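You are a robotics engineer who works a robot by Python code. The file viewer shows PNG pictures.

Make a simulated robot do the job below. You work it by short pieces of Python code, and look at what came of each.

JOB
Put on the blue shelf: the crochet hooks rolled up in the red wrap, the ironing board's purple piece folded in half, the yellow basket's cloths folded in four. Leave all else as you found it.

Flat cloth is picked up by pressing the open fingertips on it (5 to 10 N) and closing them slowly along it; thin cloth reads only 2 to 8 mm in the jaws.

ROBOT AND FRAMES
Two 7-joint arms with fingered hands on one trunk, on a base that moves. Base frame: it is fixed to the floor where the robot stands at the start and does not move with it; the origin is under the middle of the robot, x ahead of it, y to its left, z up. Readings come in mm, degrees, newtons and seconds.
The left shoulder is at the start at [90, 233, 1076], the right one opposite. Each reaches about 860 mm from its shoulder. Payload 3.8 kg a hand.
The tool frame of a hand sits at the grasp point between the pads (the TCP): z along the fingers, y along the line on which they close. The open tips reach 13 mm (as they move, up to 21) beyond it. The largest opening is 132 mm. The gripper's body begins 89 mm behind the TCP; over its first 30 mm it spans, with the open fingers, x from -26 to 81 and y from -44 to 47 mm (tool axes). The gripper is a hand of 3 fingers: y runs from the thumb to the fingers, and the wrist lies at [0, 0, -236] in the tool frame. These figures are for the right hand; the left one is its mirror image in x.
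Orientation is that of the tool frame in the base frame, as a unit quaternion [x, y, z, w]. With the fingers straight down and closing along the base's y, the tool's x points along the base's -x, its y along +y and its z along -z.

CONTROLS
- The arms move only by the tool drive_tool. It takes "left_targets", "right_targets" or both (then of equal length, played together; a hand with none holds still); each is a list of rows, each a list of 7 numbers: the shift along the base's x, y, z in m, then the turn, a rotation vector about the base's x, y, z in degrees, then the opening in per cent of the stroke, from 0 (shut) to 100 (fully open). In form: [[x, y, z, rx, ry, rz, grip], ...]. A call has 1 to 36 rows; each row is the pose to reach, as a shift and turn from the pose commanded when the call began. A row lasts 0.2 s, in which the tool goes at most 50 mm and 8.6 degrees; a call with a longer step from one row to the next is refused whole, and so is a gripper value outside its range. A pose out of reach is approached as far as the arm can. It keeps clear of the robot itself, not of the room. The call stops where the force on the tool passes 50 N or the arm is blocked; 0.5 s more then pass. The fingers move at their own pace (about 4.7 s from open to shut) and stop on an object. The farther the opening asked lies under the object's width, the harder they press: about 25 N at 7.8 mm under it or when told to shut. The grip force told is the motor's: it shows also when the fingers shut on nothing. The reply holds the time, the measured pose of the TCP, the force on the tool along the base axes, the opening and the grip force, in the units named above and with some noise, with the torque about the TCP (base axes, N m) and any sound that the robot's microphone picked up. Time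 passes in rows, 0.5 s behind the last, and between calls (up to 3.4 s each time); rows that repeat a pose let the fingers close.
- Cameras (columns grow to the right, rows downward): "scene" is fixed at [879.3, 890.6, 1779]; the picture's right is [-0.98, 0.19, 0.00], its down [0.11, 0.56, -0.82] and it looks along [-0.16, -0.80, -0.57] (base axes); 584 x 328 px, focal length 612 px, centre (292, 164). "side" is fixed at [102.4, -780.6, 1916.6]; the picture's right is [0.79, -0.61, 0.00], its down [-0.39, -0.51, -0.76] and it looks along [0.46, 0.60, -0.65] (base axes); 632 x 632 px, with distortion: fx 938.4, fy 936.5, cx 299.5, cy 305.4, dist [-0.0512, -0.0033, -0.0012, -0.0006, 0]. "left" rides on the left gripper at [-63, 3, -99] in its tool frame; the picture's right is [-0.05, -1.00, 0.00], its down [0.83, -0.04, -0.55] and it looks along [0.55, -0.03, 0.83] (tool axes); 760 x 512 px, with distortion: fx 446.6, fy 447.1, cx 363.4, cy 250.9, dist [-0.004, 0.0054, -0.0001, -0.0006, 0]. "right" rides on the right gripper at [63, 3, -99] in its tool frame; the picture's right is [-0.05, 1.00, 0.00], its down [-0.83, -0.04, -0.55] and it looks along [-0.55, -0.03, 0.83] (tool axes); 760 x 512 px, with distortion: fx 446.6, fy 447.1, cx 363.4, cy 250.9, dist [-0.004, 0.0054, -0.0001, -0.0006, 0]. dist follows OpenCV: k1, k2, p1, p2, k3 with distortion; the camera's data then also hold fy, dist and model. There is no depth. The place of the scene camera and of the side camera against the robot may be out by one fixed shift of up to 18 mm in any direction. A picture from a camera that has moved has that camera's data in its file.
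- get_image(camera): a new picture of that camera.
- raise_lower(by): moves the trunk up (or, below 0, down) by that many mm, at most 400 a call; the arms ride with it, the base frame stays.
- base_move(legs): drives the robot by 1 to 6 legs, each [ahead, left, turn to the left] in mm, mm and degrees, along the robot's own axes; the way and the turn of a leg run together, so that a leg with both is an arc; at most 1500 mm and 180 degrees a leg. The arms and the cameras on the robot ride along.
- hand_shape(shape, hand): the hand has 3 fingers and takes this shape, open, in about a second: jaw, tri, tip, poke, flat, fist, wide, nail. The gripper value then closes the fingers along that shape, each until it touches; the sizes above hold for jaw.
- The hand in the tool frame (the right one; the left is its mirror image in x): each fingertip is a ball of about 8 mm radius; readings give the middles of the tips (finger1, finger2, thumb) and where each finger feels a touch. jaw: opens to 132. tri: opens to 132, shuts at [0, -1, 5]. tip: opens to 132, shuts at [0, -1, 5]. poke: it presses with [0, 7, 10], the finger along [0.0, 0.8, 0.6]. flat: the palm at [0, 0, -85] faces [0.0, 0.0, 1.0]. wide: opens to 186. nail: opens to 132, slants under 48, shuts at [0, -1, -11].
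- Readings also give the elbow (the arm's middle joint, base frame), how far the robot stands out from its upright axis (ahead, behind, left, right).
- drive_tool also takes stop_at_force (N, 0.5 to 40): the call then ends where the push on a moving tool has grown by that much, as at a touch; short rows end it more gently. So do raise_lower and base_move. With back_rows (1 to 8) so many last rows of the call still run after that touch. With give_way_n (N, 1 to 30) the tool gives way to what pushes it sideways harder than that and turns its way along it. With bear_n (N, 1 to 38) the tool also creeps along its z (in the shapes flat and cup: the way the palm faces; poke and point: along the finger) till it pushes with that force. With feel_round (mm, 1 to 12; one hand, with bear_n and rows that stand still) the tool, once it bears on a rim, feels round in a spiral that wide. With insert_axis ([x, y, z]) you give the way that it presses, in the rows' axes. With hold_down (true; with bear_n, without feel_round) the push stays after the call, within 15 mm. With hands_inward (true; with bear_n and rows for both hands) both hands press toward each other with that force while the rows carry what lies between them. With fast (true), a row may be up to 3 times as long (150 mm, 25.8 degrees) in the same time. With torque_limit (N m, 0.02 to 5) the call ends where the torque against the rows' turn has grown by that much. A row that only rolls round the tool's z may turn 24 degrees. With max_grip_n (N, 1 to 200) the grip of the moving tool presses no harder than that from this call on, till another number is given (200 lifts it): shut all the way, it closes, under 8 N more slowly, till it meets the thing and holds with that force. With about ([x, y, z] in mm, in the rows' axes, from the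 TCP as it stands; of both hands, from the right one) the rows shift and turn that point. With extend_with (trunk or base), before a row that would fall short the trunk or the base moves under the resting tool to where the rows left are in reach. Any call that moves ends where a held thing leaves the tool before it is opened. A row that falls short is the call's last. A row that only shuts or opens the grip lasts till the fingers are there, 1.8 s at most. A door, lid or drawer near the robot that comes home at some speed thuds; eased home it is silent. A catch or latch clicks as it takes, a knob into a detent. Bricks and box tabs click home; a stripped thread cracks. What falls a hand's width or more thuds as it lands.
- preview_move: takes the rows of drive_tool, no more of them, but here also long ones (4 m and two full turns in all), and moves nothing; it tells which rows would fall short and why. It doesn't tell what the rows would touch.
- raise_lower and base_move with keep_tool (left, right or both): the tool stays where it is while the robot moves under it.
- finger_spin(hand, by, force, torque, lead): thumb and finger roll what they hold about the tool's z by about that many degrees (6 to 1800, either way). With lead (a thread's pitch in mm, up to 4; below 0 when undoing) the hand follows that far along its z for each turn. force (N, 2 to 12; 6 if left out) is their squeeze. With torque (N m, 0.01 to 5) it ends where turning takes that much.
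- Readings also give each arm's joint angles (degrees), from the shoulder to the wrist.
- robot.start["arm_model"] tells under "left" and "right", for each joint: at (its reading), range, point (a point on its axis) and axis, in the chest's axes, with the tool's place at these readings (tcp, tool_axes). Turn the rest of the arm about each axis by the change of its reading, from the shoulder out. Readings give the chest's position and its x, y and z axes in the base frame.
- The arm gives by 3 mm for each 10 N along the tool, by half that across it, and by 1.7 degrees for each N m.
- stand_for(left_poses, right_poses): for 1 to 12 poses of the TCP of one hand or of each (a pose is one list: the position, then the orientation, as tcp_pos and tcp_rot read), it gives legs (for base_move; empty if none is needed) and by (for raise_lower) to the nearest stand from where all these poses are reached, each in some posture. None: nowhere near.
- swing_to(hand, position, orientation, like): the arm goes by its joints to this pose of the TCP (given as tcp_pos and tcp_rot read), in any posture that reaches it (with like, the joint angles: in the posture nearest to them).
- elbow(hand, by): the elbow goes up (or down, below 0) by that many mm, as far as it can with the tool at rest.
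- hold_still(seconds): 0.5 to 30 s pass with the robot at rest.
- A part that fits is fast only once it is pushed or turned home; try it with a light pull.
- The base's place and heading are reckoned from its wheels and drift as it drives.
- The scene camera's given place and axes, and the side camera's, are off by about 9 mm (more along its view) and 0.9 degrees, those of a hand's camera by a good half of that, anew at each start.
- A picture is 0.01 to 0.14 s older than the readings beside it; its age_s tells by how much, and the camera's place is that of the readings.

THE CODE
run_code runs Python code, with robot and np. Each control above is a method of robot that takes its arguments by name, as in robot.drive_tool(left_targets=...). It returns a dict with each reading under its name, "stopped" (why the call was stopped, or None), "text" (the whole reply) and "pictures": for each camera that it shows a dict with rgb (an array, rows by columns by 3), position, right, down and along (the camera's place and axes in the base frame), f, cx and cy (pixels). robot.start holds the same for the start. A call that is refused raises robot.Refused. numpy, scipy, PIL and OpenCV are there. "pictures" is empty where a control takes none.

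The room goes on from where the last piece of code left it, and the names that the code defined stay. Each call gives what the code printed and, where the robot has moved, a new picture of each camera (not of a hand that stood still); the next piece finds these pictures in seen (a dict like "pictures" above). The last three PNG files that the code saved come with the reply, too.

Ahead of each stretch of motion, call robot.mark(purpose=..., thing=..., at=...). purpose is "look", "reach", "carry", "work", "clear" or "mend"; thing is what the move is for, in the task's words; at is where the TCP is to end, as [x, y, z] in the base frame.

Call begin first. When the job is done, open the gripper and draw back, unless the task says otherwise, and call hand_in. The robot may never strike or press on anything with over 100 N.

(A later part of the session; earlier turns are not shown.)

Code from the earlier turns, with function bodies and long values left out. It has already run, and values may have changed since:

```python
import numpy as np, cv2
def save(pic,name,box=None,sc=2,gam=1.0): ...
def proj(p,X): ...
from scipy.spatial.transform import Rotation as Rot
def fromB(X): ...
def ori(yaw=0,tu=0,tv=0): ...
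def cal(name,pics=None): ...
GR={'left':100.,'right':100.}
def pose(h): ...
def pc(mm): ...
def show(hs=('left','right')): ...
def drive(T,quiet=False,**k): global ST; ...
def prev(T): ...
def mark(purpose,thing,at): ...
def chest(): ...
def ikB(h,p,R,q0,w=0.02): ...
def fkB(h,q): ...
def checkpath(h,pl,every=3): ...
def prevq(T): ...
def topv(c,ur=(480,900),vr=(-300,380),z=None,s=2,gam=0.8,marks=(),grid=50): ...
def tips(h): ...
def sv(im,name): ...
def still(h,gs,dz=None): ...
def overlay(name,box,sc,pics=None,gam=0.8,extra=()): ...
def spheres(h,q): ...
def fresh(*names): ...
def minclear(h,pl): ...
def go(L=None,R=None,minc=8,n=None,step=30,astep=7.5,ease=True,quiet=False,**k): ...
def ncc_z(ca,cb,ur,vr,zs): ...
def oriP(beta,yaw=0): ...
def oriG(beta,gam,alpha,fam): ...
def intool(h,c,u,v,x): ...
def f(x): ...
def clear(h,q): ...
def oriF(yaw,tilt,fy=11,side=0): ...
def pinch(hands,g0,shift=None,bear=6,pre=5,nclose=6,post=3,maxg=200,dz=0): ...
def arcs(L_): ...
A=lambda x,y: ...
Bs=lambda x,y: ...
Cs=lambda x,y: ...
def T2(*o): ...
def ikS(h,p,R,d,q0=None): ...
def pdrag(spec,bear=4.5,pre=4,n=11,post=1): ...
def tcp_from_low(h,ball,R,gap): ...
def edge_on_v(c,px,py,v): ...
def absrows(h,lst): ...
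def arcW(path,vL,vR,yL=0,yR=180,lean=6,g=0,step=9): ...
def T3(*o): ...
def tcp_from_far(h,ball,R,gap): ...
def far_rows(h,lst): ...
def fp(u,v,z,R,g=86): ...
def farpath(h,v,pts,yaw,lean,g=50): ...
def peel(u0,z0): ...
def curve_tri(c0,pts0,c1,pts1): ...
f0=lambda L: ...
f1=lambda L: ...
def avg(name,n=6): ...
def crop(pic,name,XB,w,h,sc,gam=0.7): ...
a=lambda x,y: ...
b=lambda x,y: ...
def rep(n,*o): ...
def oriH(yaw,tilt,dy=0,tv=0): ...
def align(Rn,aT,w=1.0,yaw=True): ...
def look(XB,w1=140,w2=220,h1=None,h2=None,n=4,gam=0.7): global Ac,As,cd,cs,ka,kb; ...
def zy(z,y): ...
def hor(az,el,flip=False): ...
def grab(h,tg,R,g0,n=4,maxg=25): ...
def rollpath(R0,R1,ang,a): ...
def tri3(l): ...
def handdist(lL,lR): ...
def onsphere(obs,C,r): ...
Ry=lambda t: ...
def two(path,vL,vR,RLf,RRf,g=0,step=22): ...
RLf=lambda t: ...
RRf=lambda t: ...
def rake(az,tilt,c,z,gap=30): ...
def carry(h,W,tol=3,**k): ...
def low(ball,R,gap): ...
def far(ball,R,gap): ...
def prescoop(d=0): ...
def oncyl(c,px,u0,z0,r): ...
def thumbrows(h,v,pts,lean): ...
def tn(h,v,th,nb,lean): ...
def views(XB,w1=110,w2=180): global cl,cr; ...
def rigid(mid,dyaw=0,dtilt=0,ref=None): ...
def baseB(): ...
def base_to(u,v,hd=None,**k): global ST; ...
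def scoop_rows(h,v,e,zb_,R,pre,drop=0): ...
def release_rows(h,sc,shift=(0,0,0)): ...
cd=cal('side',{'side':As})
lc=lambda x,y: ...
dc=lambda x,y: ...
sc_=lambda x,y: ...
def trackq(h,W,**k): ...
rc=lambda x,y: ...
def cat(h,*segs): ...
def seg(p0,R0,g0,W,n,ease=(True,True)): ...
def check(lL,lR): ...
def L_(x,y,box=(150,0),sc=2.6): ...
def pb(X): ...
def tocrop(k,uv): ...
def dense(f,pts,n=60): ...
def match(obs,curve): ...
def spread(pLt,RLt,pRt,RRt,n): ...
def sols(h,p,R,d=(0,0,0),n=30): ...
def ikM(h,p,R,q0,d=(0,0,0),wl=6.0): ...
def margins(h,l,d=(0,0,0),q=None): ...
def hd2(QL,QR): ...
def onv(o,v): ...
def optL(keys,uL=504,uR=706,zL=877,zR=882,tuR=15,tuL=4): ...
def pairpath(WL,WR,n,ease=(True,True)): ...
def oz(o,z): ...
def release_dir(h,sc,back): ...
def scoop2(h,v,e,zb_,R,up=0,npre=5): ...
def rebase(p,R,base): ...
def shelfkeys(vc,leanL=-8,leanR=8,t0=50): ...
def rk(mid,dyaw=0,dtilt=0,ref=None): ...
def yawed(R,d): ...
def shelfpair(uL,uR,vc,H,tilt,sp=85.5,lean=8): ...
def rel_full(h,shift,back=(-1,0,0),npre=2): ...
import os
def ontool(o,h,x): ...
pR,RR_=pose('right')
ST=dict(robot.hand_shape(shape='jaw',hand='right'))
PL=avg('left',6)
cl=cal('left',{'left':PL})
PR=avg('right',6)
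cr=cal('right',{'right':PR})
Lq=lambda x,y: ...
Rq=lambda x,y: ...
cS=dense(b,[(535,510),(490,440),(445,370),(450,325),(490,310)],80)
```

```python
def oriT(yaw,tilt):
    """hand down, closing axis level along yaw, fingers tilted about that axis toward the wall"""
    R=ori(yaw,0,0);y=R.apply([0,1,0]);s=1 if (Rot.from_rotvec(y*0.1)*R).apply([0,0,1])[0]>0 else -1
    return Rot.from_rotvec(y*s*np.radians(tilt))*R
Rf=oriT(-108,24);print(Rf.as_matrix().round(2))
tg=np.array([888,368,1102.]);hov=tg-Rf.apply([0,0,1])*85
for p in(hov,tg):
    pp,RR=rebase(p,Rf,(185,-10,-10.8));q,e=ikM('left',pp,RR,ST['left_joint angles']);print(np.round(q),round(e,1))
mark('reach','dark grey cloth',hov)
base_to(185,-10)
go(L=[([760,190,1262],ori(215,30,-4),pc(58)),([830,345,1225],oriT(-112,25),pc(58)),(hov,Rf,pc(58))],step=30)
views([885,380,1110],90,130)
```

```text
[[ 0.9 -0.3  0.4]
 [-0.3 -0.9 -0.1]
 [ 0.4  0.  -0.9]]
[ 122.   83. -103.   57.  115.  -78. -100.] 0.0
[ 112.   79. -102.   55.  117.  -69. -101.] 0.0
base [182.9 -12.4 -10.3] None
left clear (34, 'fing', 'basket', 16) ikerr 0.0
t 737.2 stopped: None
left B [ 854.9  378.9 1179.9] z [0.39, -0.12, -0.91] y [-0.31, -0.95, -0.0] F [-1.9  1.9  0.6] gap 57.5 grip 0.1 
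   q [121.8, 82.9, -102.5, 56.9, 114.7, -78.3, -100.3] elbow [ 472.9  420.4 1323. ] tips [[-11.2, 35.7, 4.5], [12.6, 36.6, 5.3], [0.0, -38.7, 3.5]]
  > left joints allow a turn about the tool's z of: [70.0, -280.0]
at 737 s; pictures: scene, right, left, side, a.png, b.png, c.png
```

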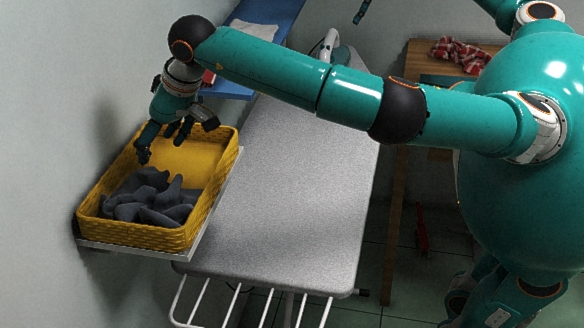

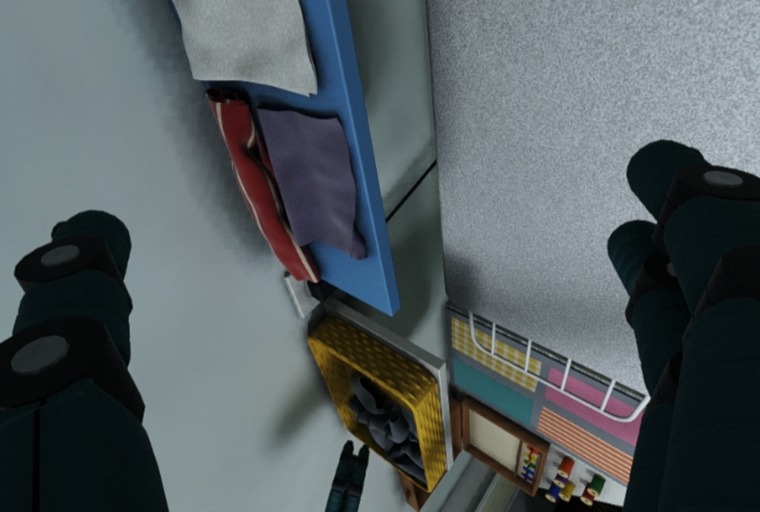

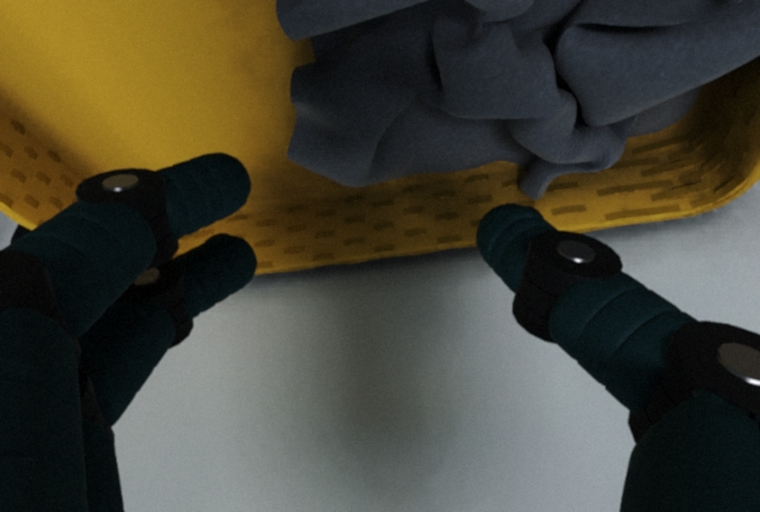

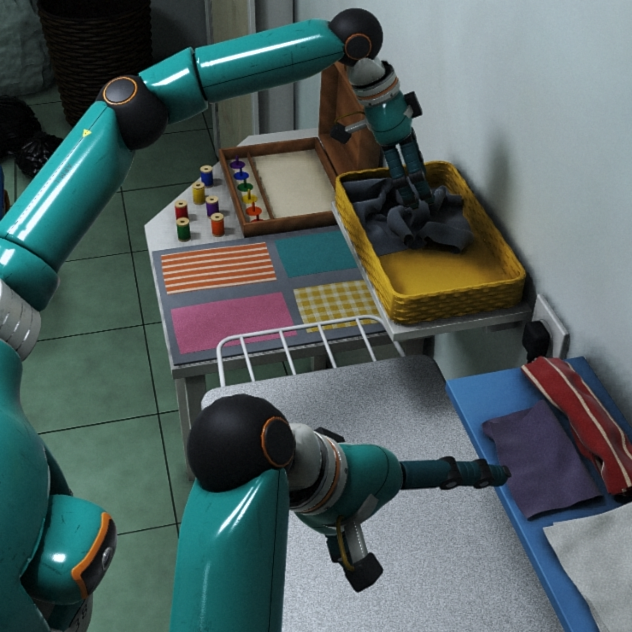

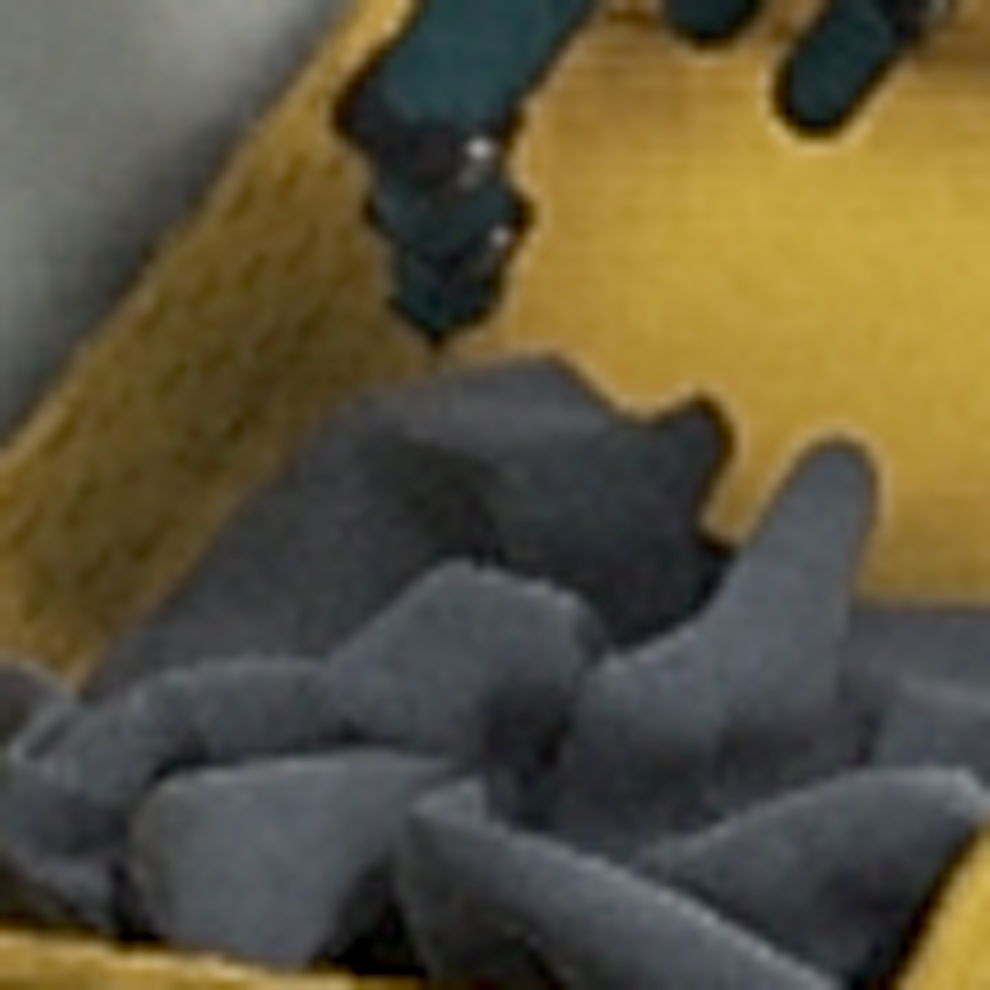

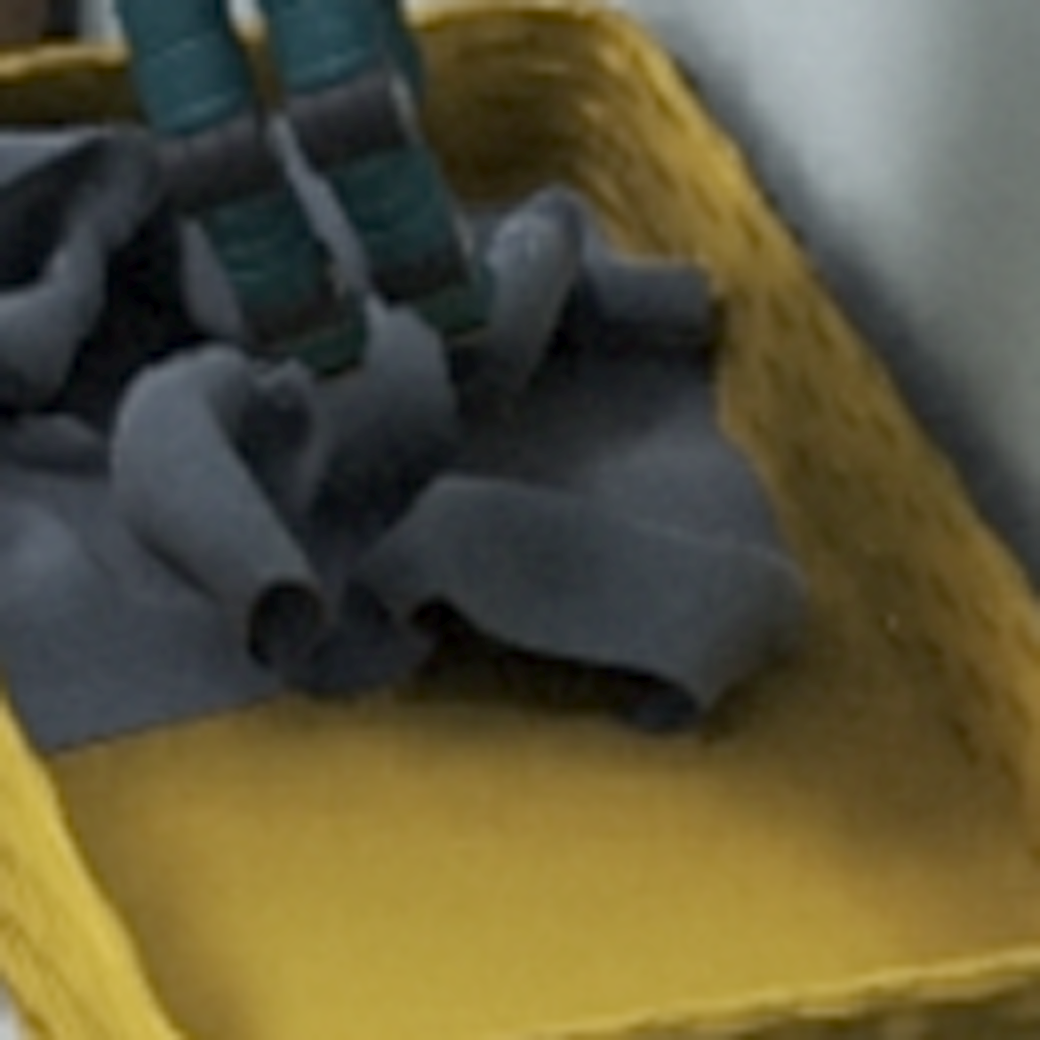

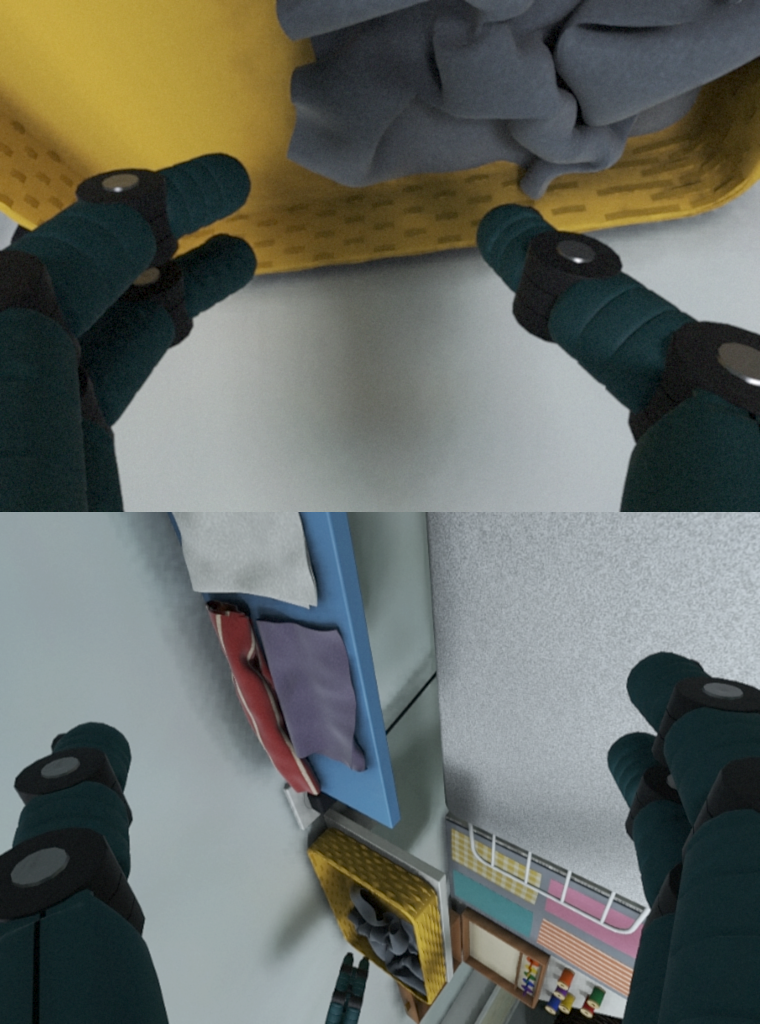

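```python
PL=avg('left',5);cl=cal('left',{'left':PL})
print('flap far tip',T3((cl,289,155),b(705,708)),'near',T3((cl,293,72),b(425,600)),'back top',T3((cl,425,100),b(440,480)),'back far',T3((cl,368,182),b(805,595)))
print('thumb',T3(a(440,295),(cl,512,235)),tips('left').round(1).tolist())
print('near finger',T3(a(818,95),(cl,220,183)))
print('far floor edge',[oz((cl,*p),1083).tolist() for p in((260,198),(370,178),(500,160))])
def marks_on(c,pts,name,box,sc=3):
    im=cv2.resize(np.ascontiguousarray(c['rgb'][box[1]:box[3],box[0]:box[2]]),None,fx=sc,fy=sc,interpolation=cv2.INTER_CUBIC);im=(255*(im/255.)**0.55).astype(np.uint8)
    for X in pts:
        uv=(proj(c,fromB(X))[0]-box[:2])*sc;rr=8*c['f']/np.linalg.norm(fromB(X)-c['position'])*sc
        cv2.circle(im,tuple(int(x) for x in uv),int(rr),(255,0,0),2)
    sv(im,name)
ball=lambda tg,R,g:[tg+R.apply(t) for t in([12,g/2+8,5],[-12,g/2+8,5],[0,-g/2-9,4])]
print(np.round(ball(tg,Rf,58)))
marks_on(cl,ball(tg,Rf,58),'c.png',(200,0,560,220));marks_on(cd,[x+[-1,0,7] for x in ball(tg,Rf,58)],'b.png',(370,180,500,280),sc=8)
```

```text
flap far tip (array([ 901.2,  329.8, 1099.7]), [2.1, 2.1]) near (array([ 853.7,  354.2, 1113.5]), [3.8, 3.8]) back top (array([ 874.9,  396. , 1110.4]), [0.1, 0.1]) back far (array([ 932.2,  359.7, 1097.6]), [2.7, 2.7])
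thumb (array([ 868.9,  416.1, 1178.4]), [0.3, 0.3]) [[835.8, 347.6, 1171.1], [856.5, 339.8, 1180.1], [868.4, 415.2, 1176.9]]
near finger (array([ 834.3,  348. , 1174.8]), [0.9, 0.9])
far floor edge [[941.9, 291.1, 1083.0], [941.6, 357.2, 1083.0], [945.5, 425.5, 1083.0]]
[[ 889.  329. 1102.]
 [ 868.  336. 1093.]
 [ 901.  404. 1098.]]
at 737 s; pictures: c.png, b.png
```

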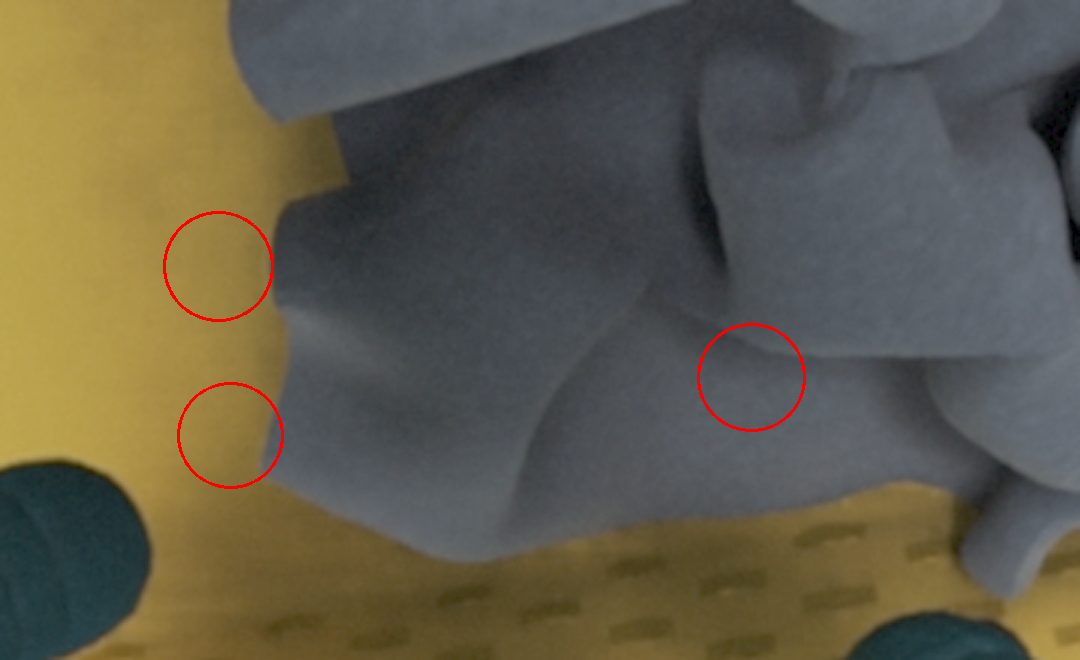

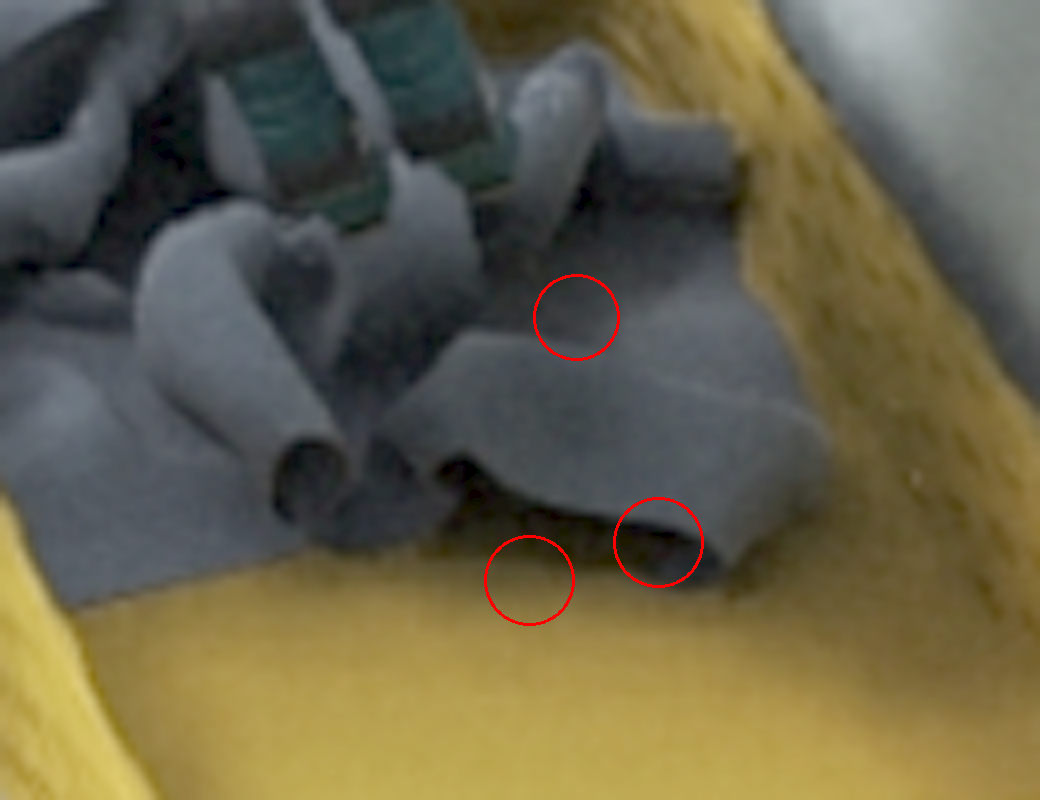

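```python
xh=Rf.apply([1,0,0])
Rg=Rot.from_rotvec(xh*np.radians(3))*Rf
if Rg.apply([0,-1,0])[2]>0: Rg=Rot.from_rotvec(-xh*np.radians(3))*Rf
tg=np.array([886,363,1105.5]);print(np.round(ball(tg,Rg,58),1))
p0,R0=pose('left')
lst=seg(p0,R0,GR['left'],[(tg-Rg.apply([0,0,1])*38+[0,-2,0],Rg,pc(58)),(tg,Rg,pc(58))],7)
lst+=[(tg+[0,0,0],Rg,pc(45)),(tg+[0,0,0],Rg,0),(tg,Rg,0)]
T,ok=check(lst,None)
mark('reach','dark grey cloth',tg)
if ok:
    r=drive(T,max_grip_n=25)
    views([885,380,1110],90,130)
```

```text
[[ 886.1  323.8 1107.6]
 [ 865.3  330.6 1097.8]
 [ 900.   398.1 1100. ]]
left 10 step 15 turn 1.0 clear ((-20, 'fing', 'basket', 4), 0.0)
every row is in reach
t 742.5 stopped: None
left B [ 886.7  362.5 1105.1] z [0.37, -0.17, -0.91] y [-0.32, -0.94, 0.05] F [-1.8  2.2  0.4] gap 0.0 grip 24.5 
   q [113.1, 78.3, -103.5, 53.0, 121.3, -70.0, -103.8] elbow [ 500.8  406.6 1294.1] tips [[-11.8, 2.1, 6.2], [12.0, 5.2, 4.9], [-0.2, -3.5, 3.8]]
  > left_mean force: [-0.75, 2.75, 0.36]
  > right_mean force: [0.17, 1.05, -0.03]
  > left joints allow a turn about the tool's z of: [70.0, -280.0]
at 743 s; pictures: scene, left, side, a.png, b.png, c.png
```

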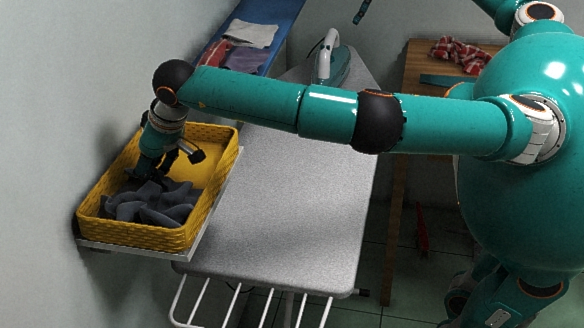

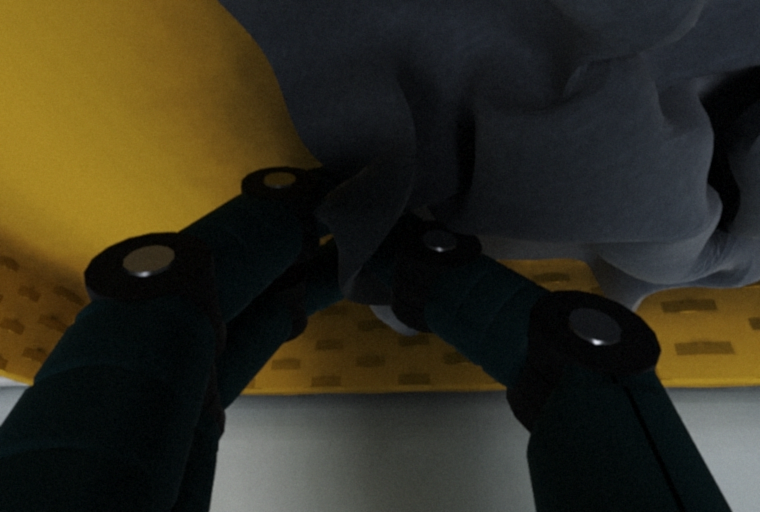

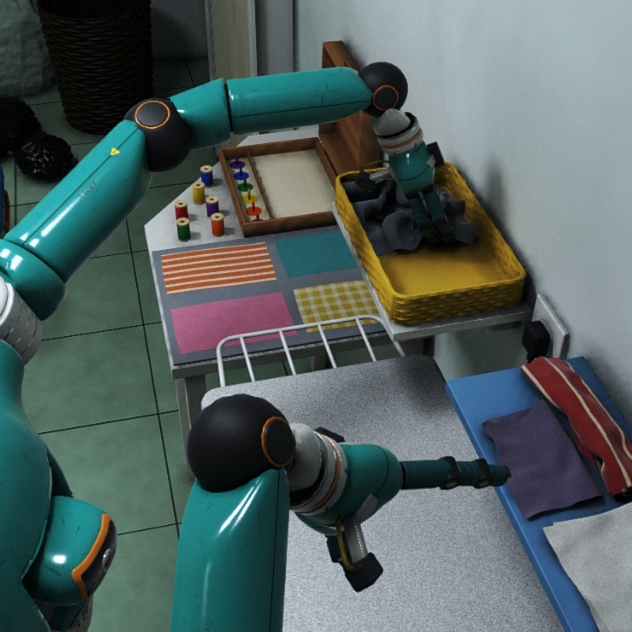

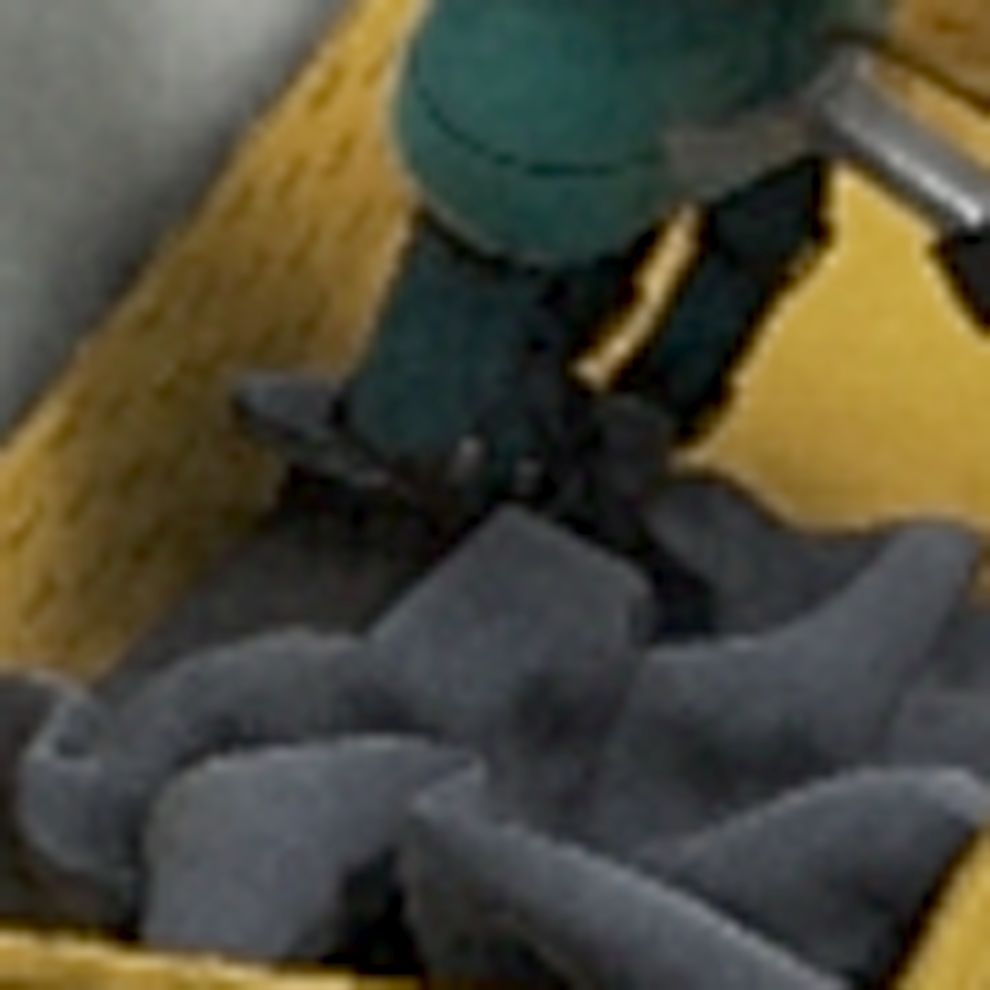

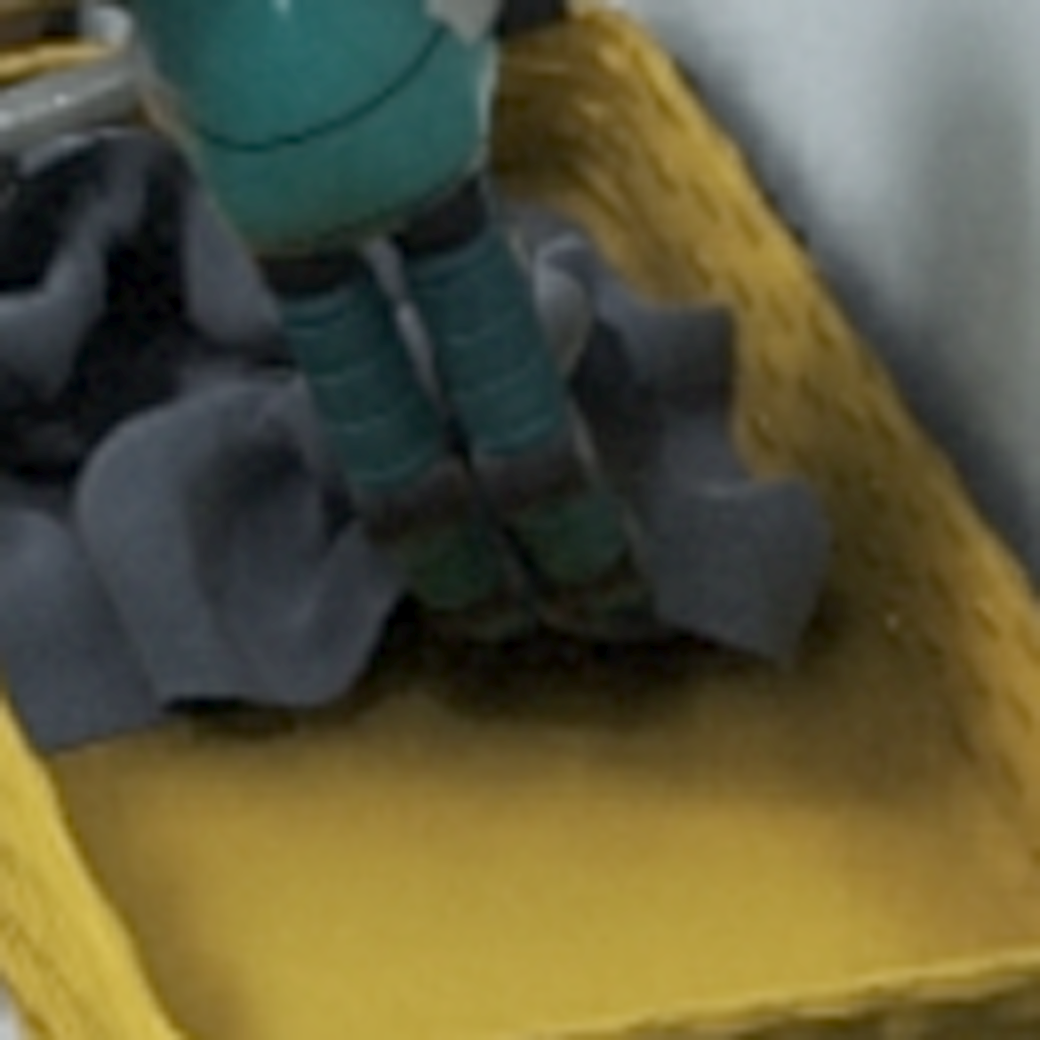

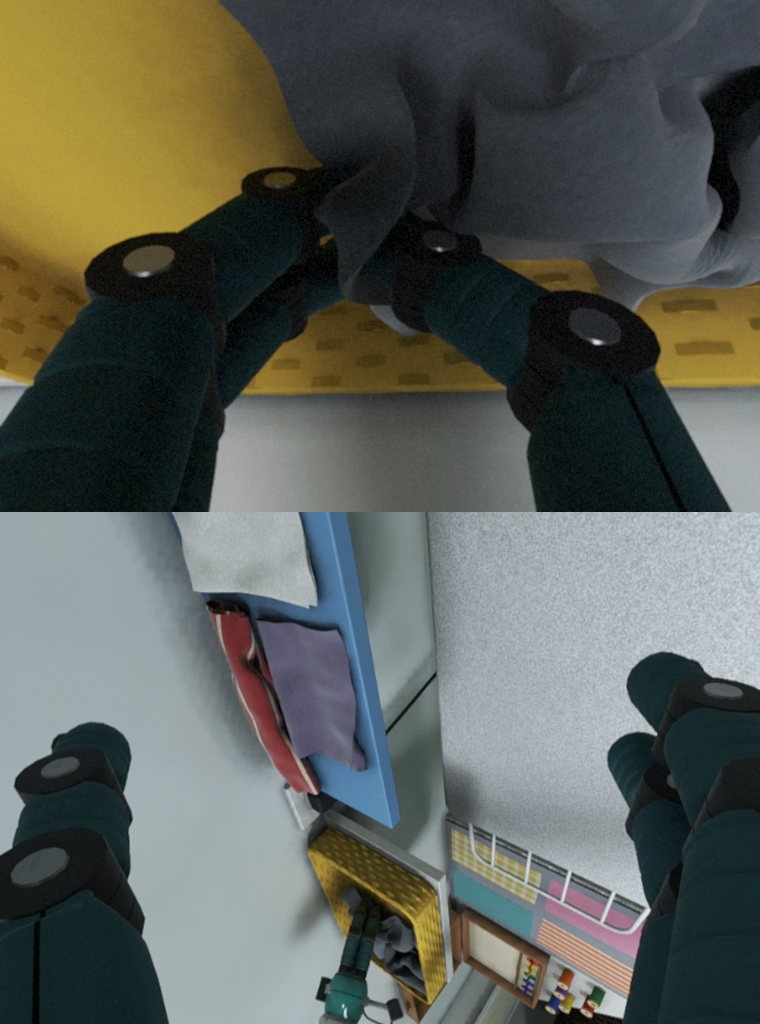

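```python
p0,R0=pose('left')
WL=[([872,368,1180],R0,0),([840,375,1290],oriT(-105,36),0),([790,350,1400],oriT(-100,47),0),([715,220,1415],oriT(-100,47),0),([690,20,1395],oriT(-105,45),0)]
lL=seg(p0,R0,0,WL,27)
p1,R1=pose('right')
rdy=(np.array([612,-222,1115.]),hor(30,8),pc(45))
lR=seg(p1,R1,100,[rdy],20);lR+=[lR[-1]]*7
T,ok=check(lL,lR)
if ok:
    mark('carry','dark grey cloth',[690,20,1395])
    r=drive(T)
    look([700,20,1230],w1=220,w2=300,n=1)
```

```text
left 27 step 29 turn 2.9 clear ((-20, 'fing', 'basket', 0), 0.0)
right 27 step 8 turn 4.6 clear ((79, 'fing', 'iron', 19), 0.0)
hands 336 [155.  65. -93.  92. 104. -83. -35.] [  18.   45.   -8.  139. -145.   25.  108.]
every row is in reach
t 748.4 stopped: None
left B [ 689.8   19.6 1395.2] z [0.68, -0.19, -0.71] y [-0.26, -0.97, 0.0] F [-2.7  3.   0.8] gap 0.0 grip 24.9 
   q [150.2, 65.1, -86.4, 92.0, 100.7, -86.3, -34.0] elbow [ 449.1  322.8 1437. ] tips [[-11.8, 2.1, 6.2], [12.0, 5.2, 4.9], [-0.2, -3.5, 3.8]]
right B [ 612.2 -222.3 1115.1] z [0.86, 0.49, 0.14] y [-0.5, 0.87, -0.0] F [-0.1  1.3 -0.3] gap 44.4 grip 0.0 
   q [17.6, 44.7, -7.8, 138.5, -143.4, 25.8, 106.7] elbow [ 191.2 -482.9  938. ] tips [[12.4, 30.7, 5.4], [-12.0, 30.5, 5.2], [-0.4, -31.9, 3.7]]
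  > left joints allow a turn about the tool's z of: [130.0, -210.0]
  > right joints allow a turn about the tool's z of: [110.0, -300.0]
at 749 s; pictures: scene, right, left, side, a.png, b.png
```

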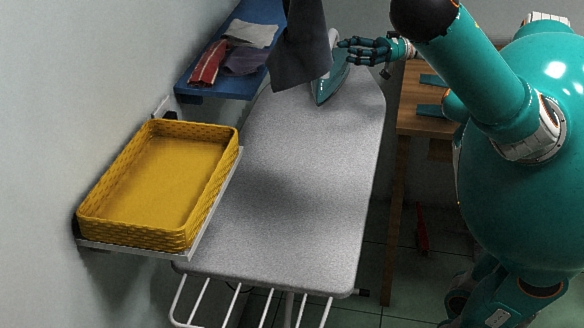

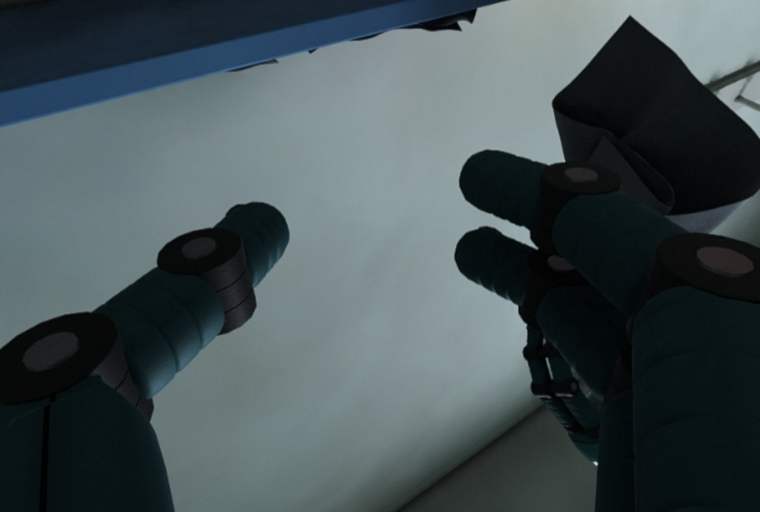

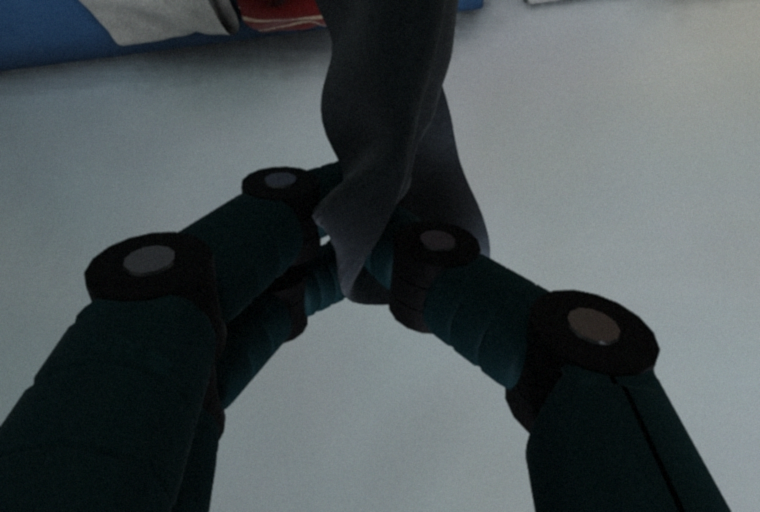

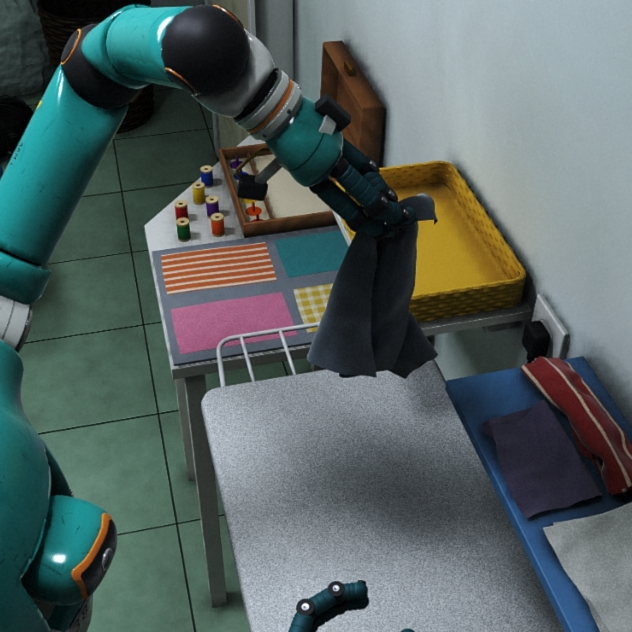

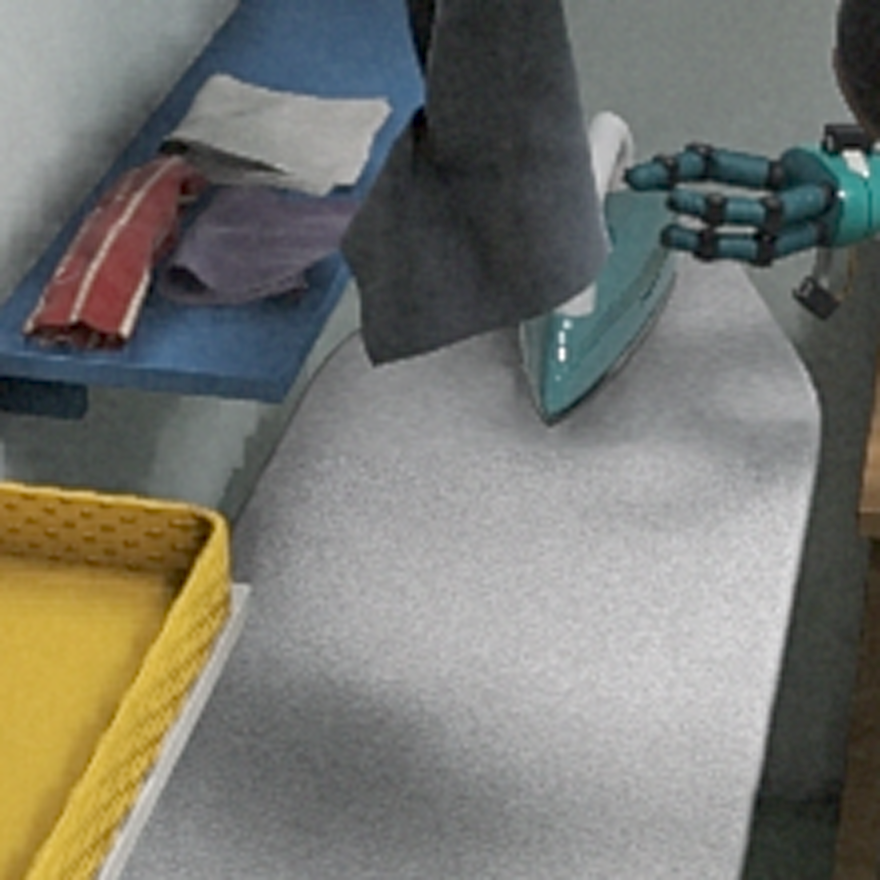

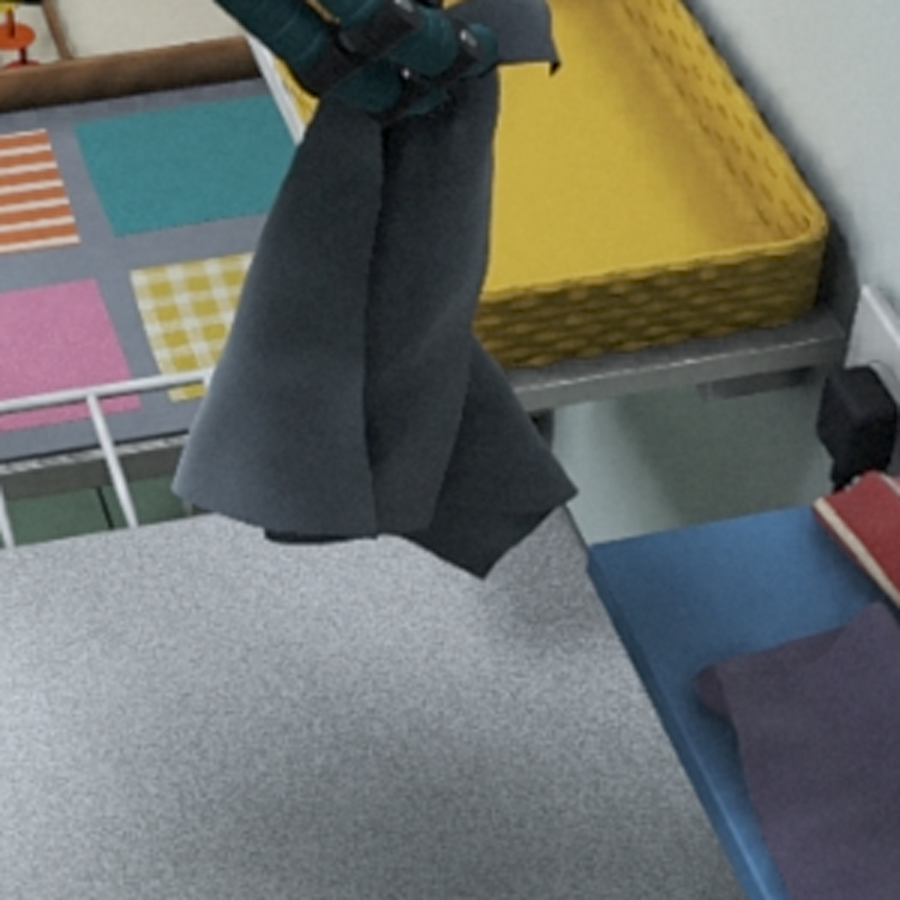

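```python
mark('carry','dark grey cloth',[575,130,1395])
base_to(80,8,-0.5);show()
look([590,130,1220],w1=170,w2=220,n=4,gam=0.55)
PL=avg('left',3);cl=cal('left',{'left':PL});PR=avg('right',4);cr=cal('right',{'right':PR})
save(PR,'c.png',sc=1.5,gam=0.5)
```

```text
base [75.   6.4 -0.8] None
t 750.5 stopped: None
left B [ 573.3  127.6 1394.7] z [0.7, -0.07, -0.71] y [-0.09, -1.0, 0.01] F [-2.9  2.4  0.8] gap 0.0 grip 24.2 
   q [150.2, 65.2, -86.4, 92.0, 100.7, -86.2, -34.1] elbow [ 282.3  384.9 1435.9] tips [[-11.8, 2.1, 6.2], [12.0, 5.2, 4.9], [-0.2, -3.5, 3.8]]
right B [ 538.5 -124.3 1114.7] z [0.76, 0.64, 0.13] y [-0.64, 0.77, -0.0] F [-0.3  1.1 -0.3] gap 44.4 grip 0.0 
   q [17.6, 44.7, -7.9, 138.5, -143.4, 25.8, 106.7] elbow [ 167.6 -453.9  938.1] tips [[12.4, 30.7, 5.4], [-12.0, 30.5, 5.2], [-0.4, -31.9, 3.7]]
at 753 s; pictures: scene, right, left, side, a.png, b.png, c.png
```

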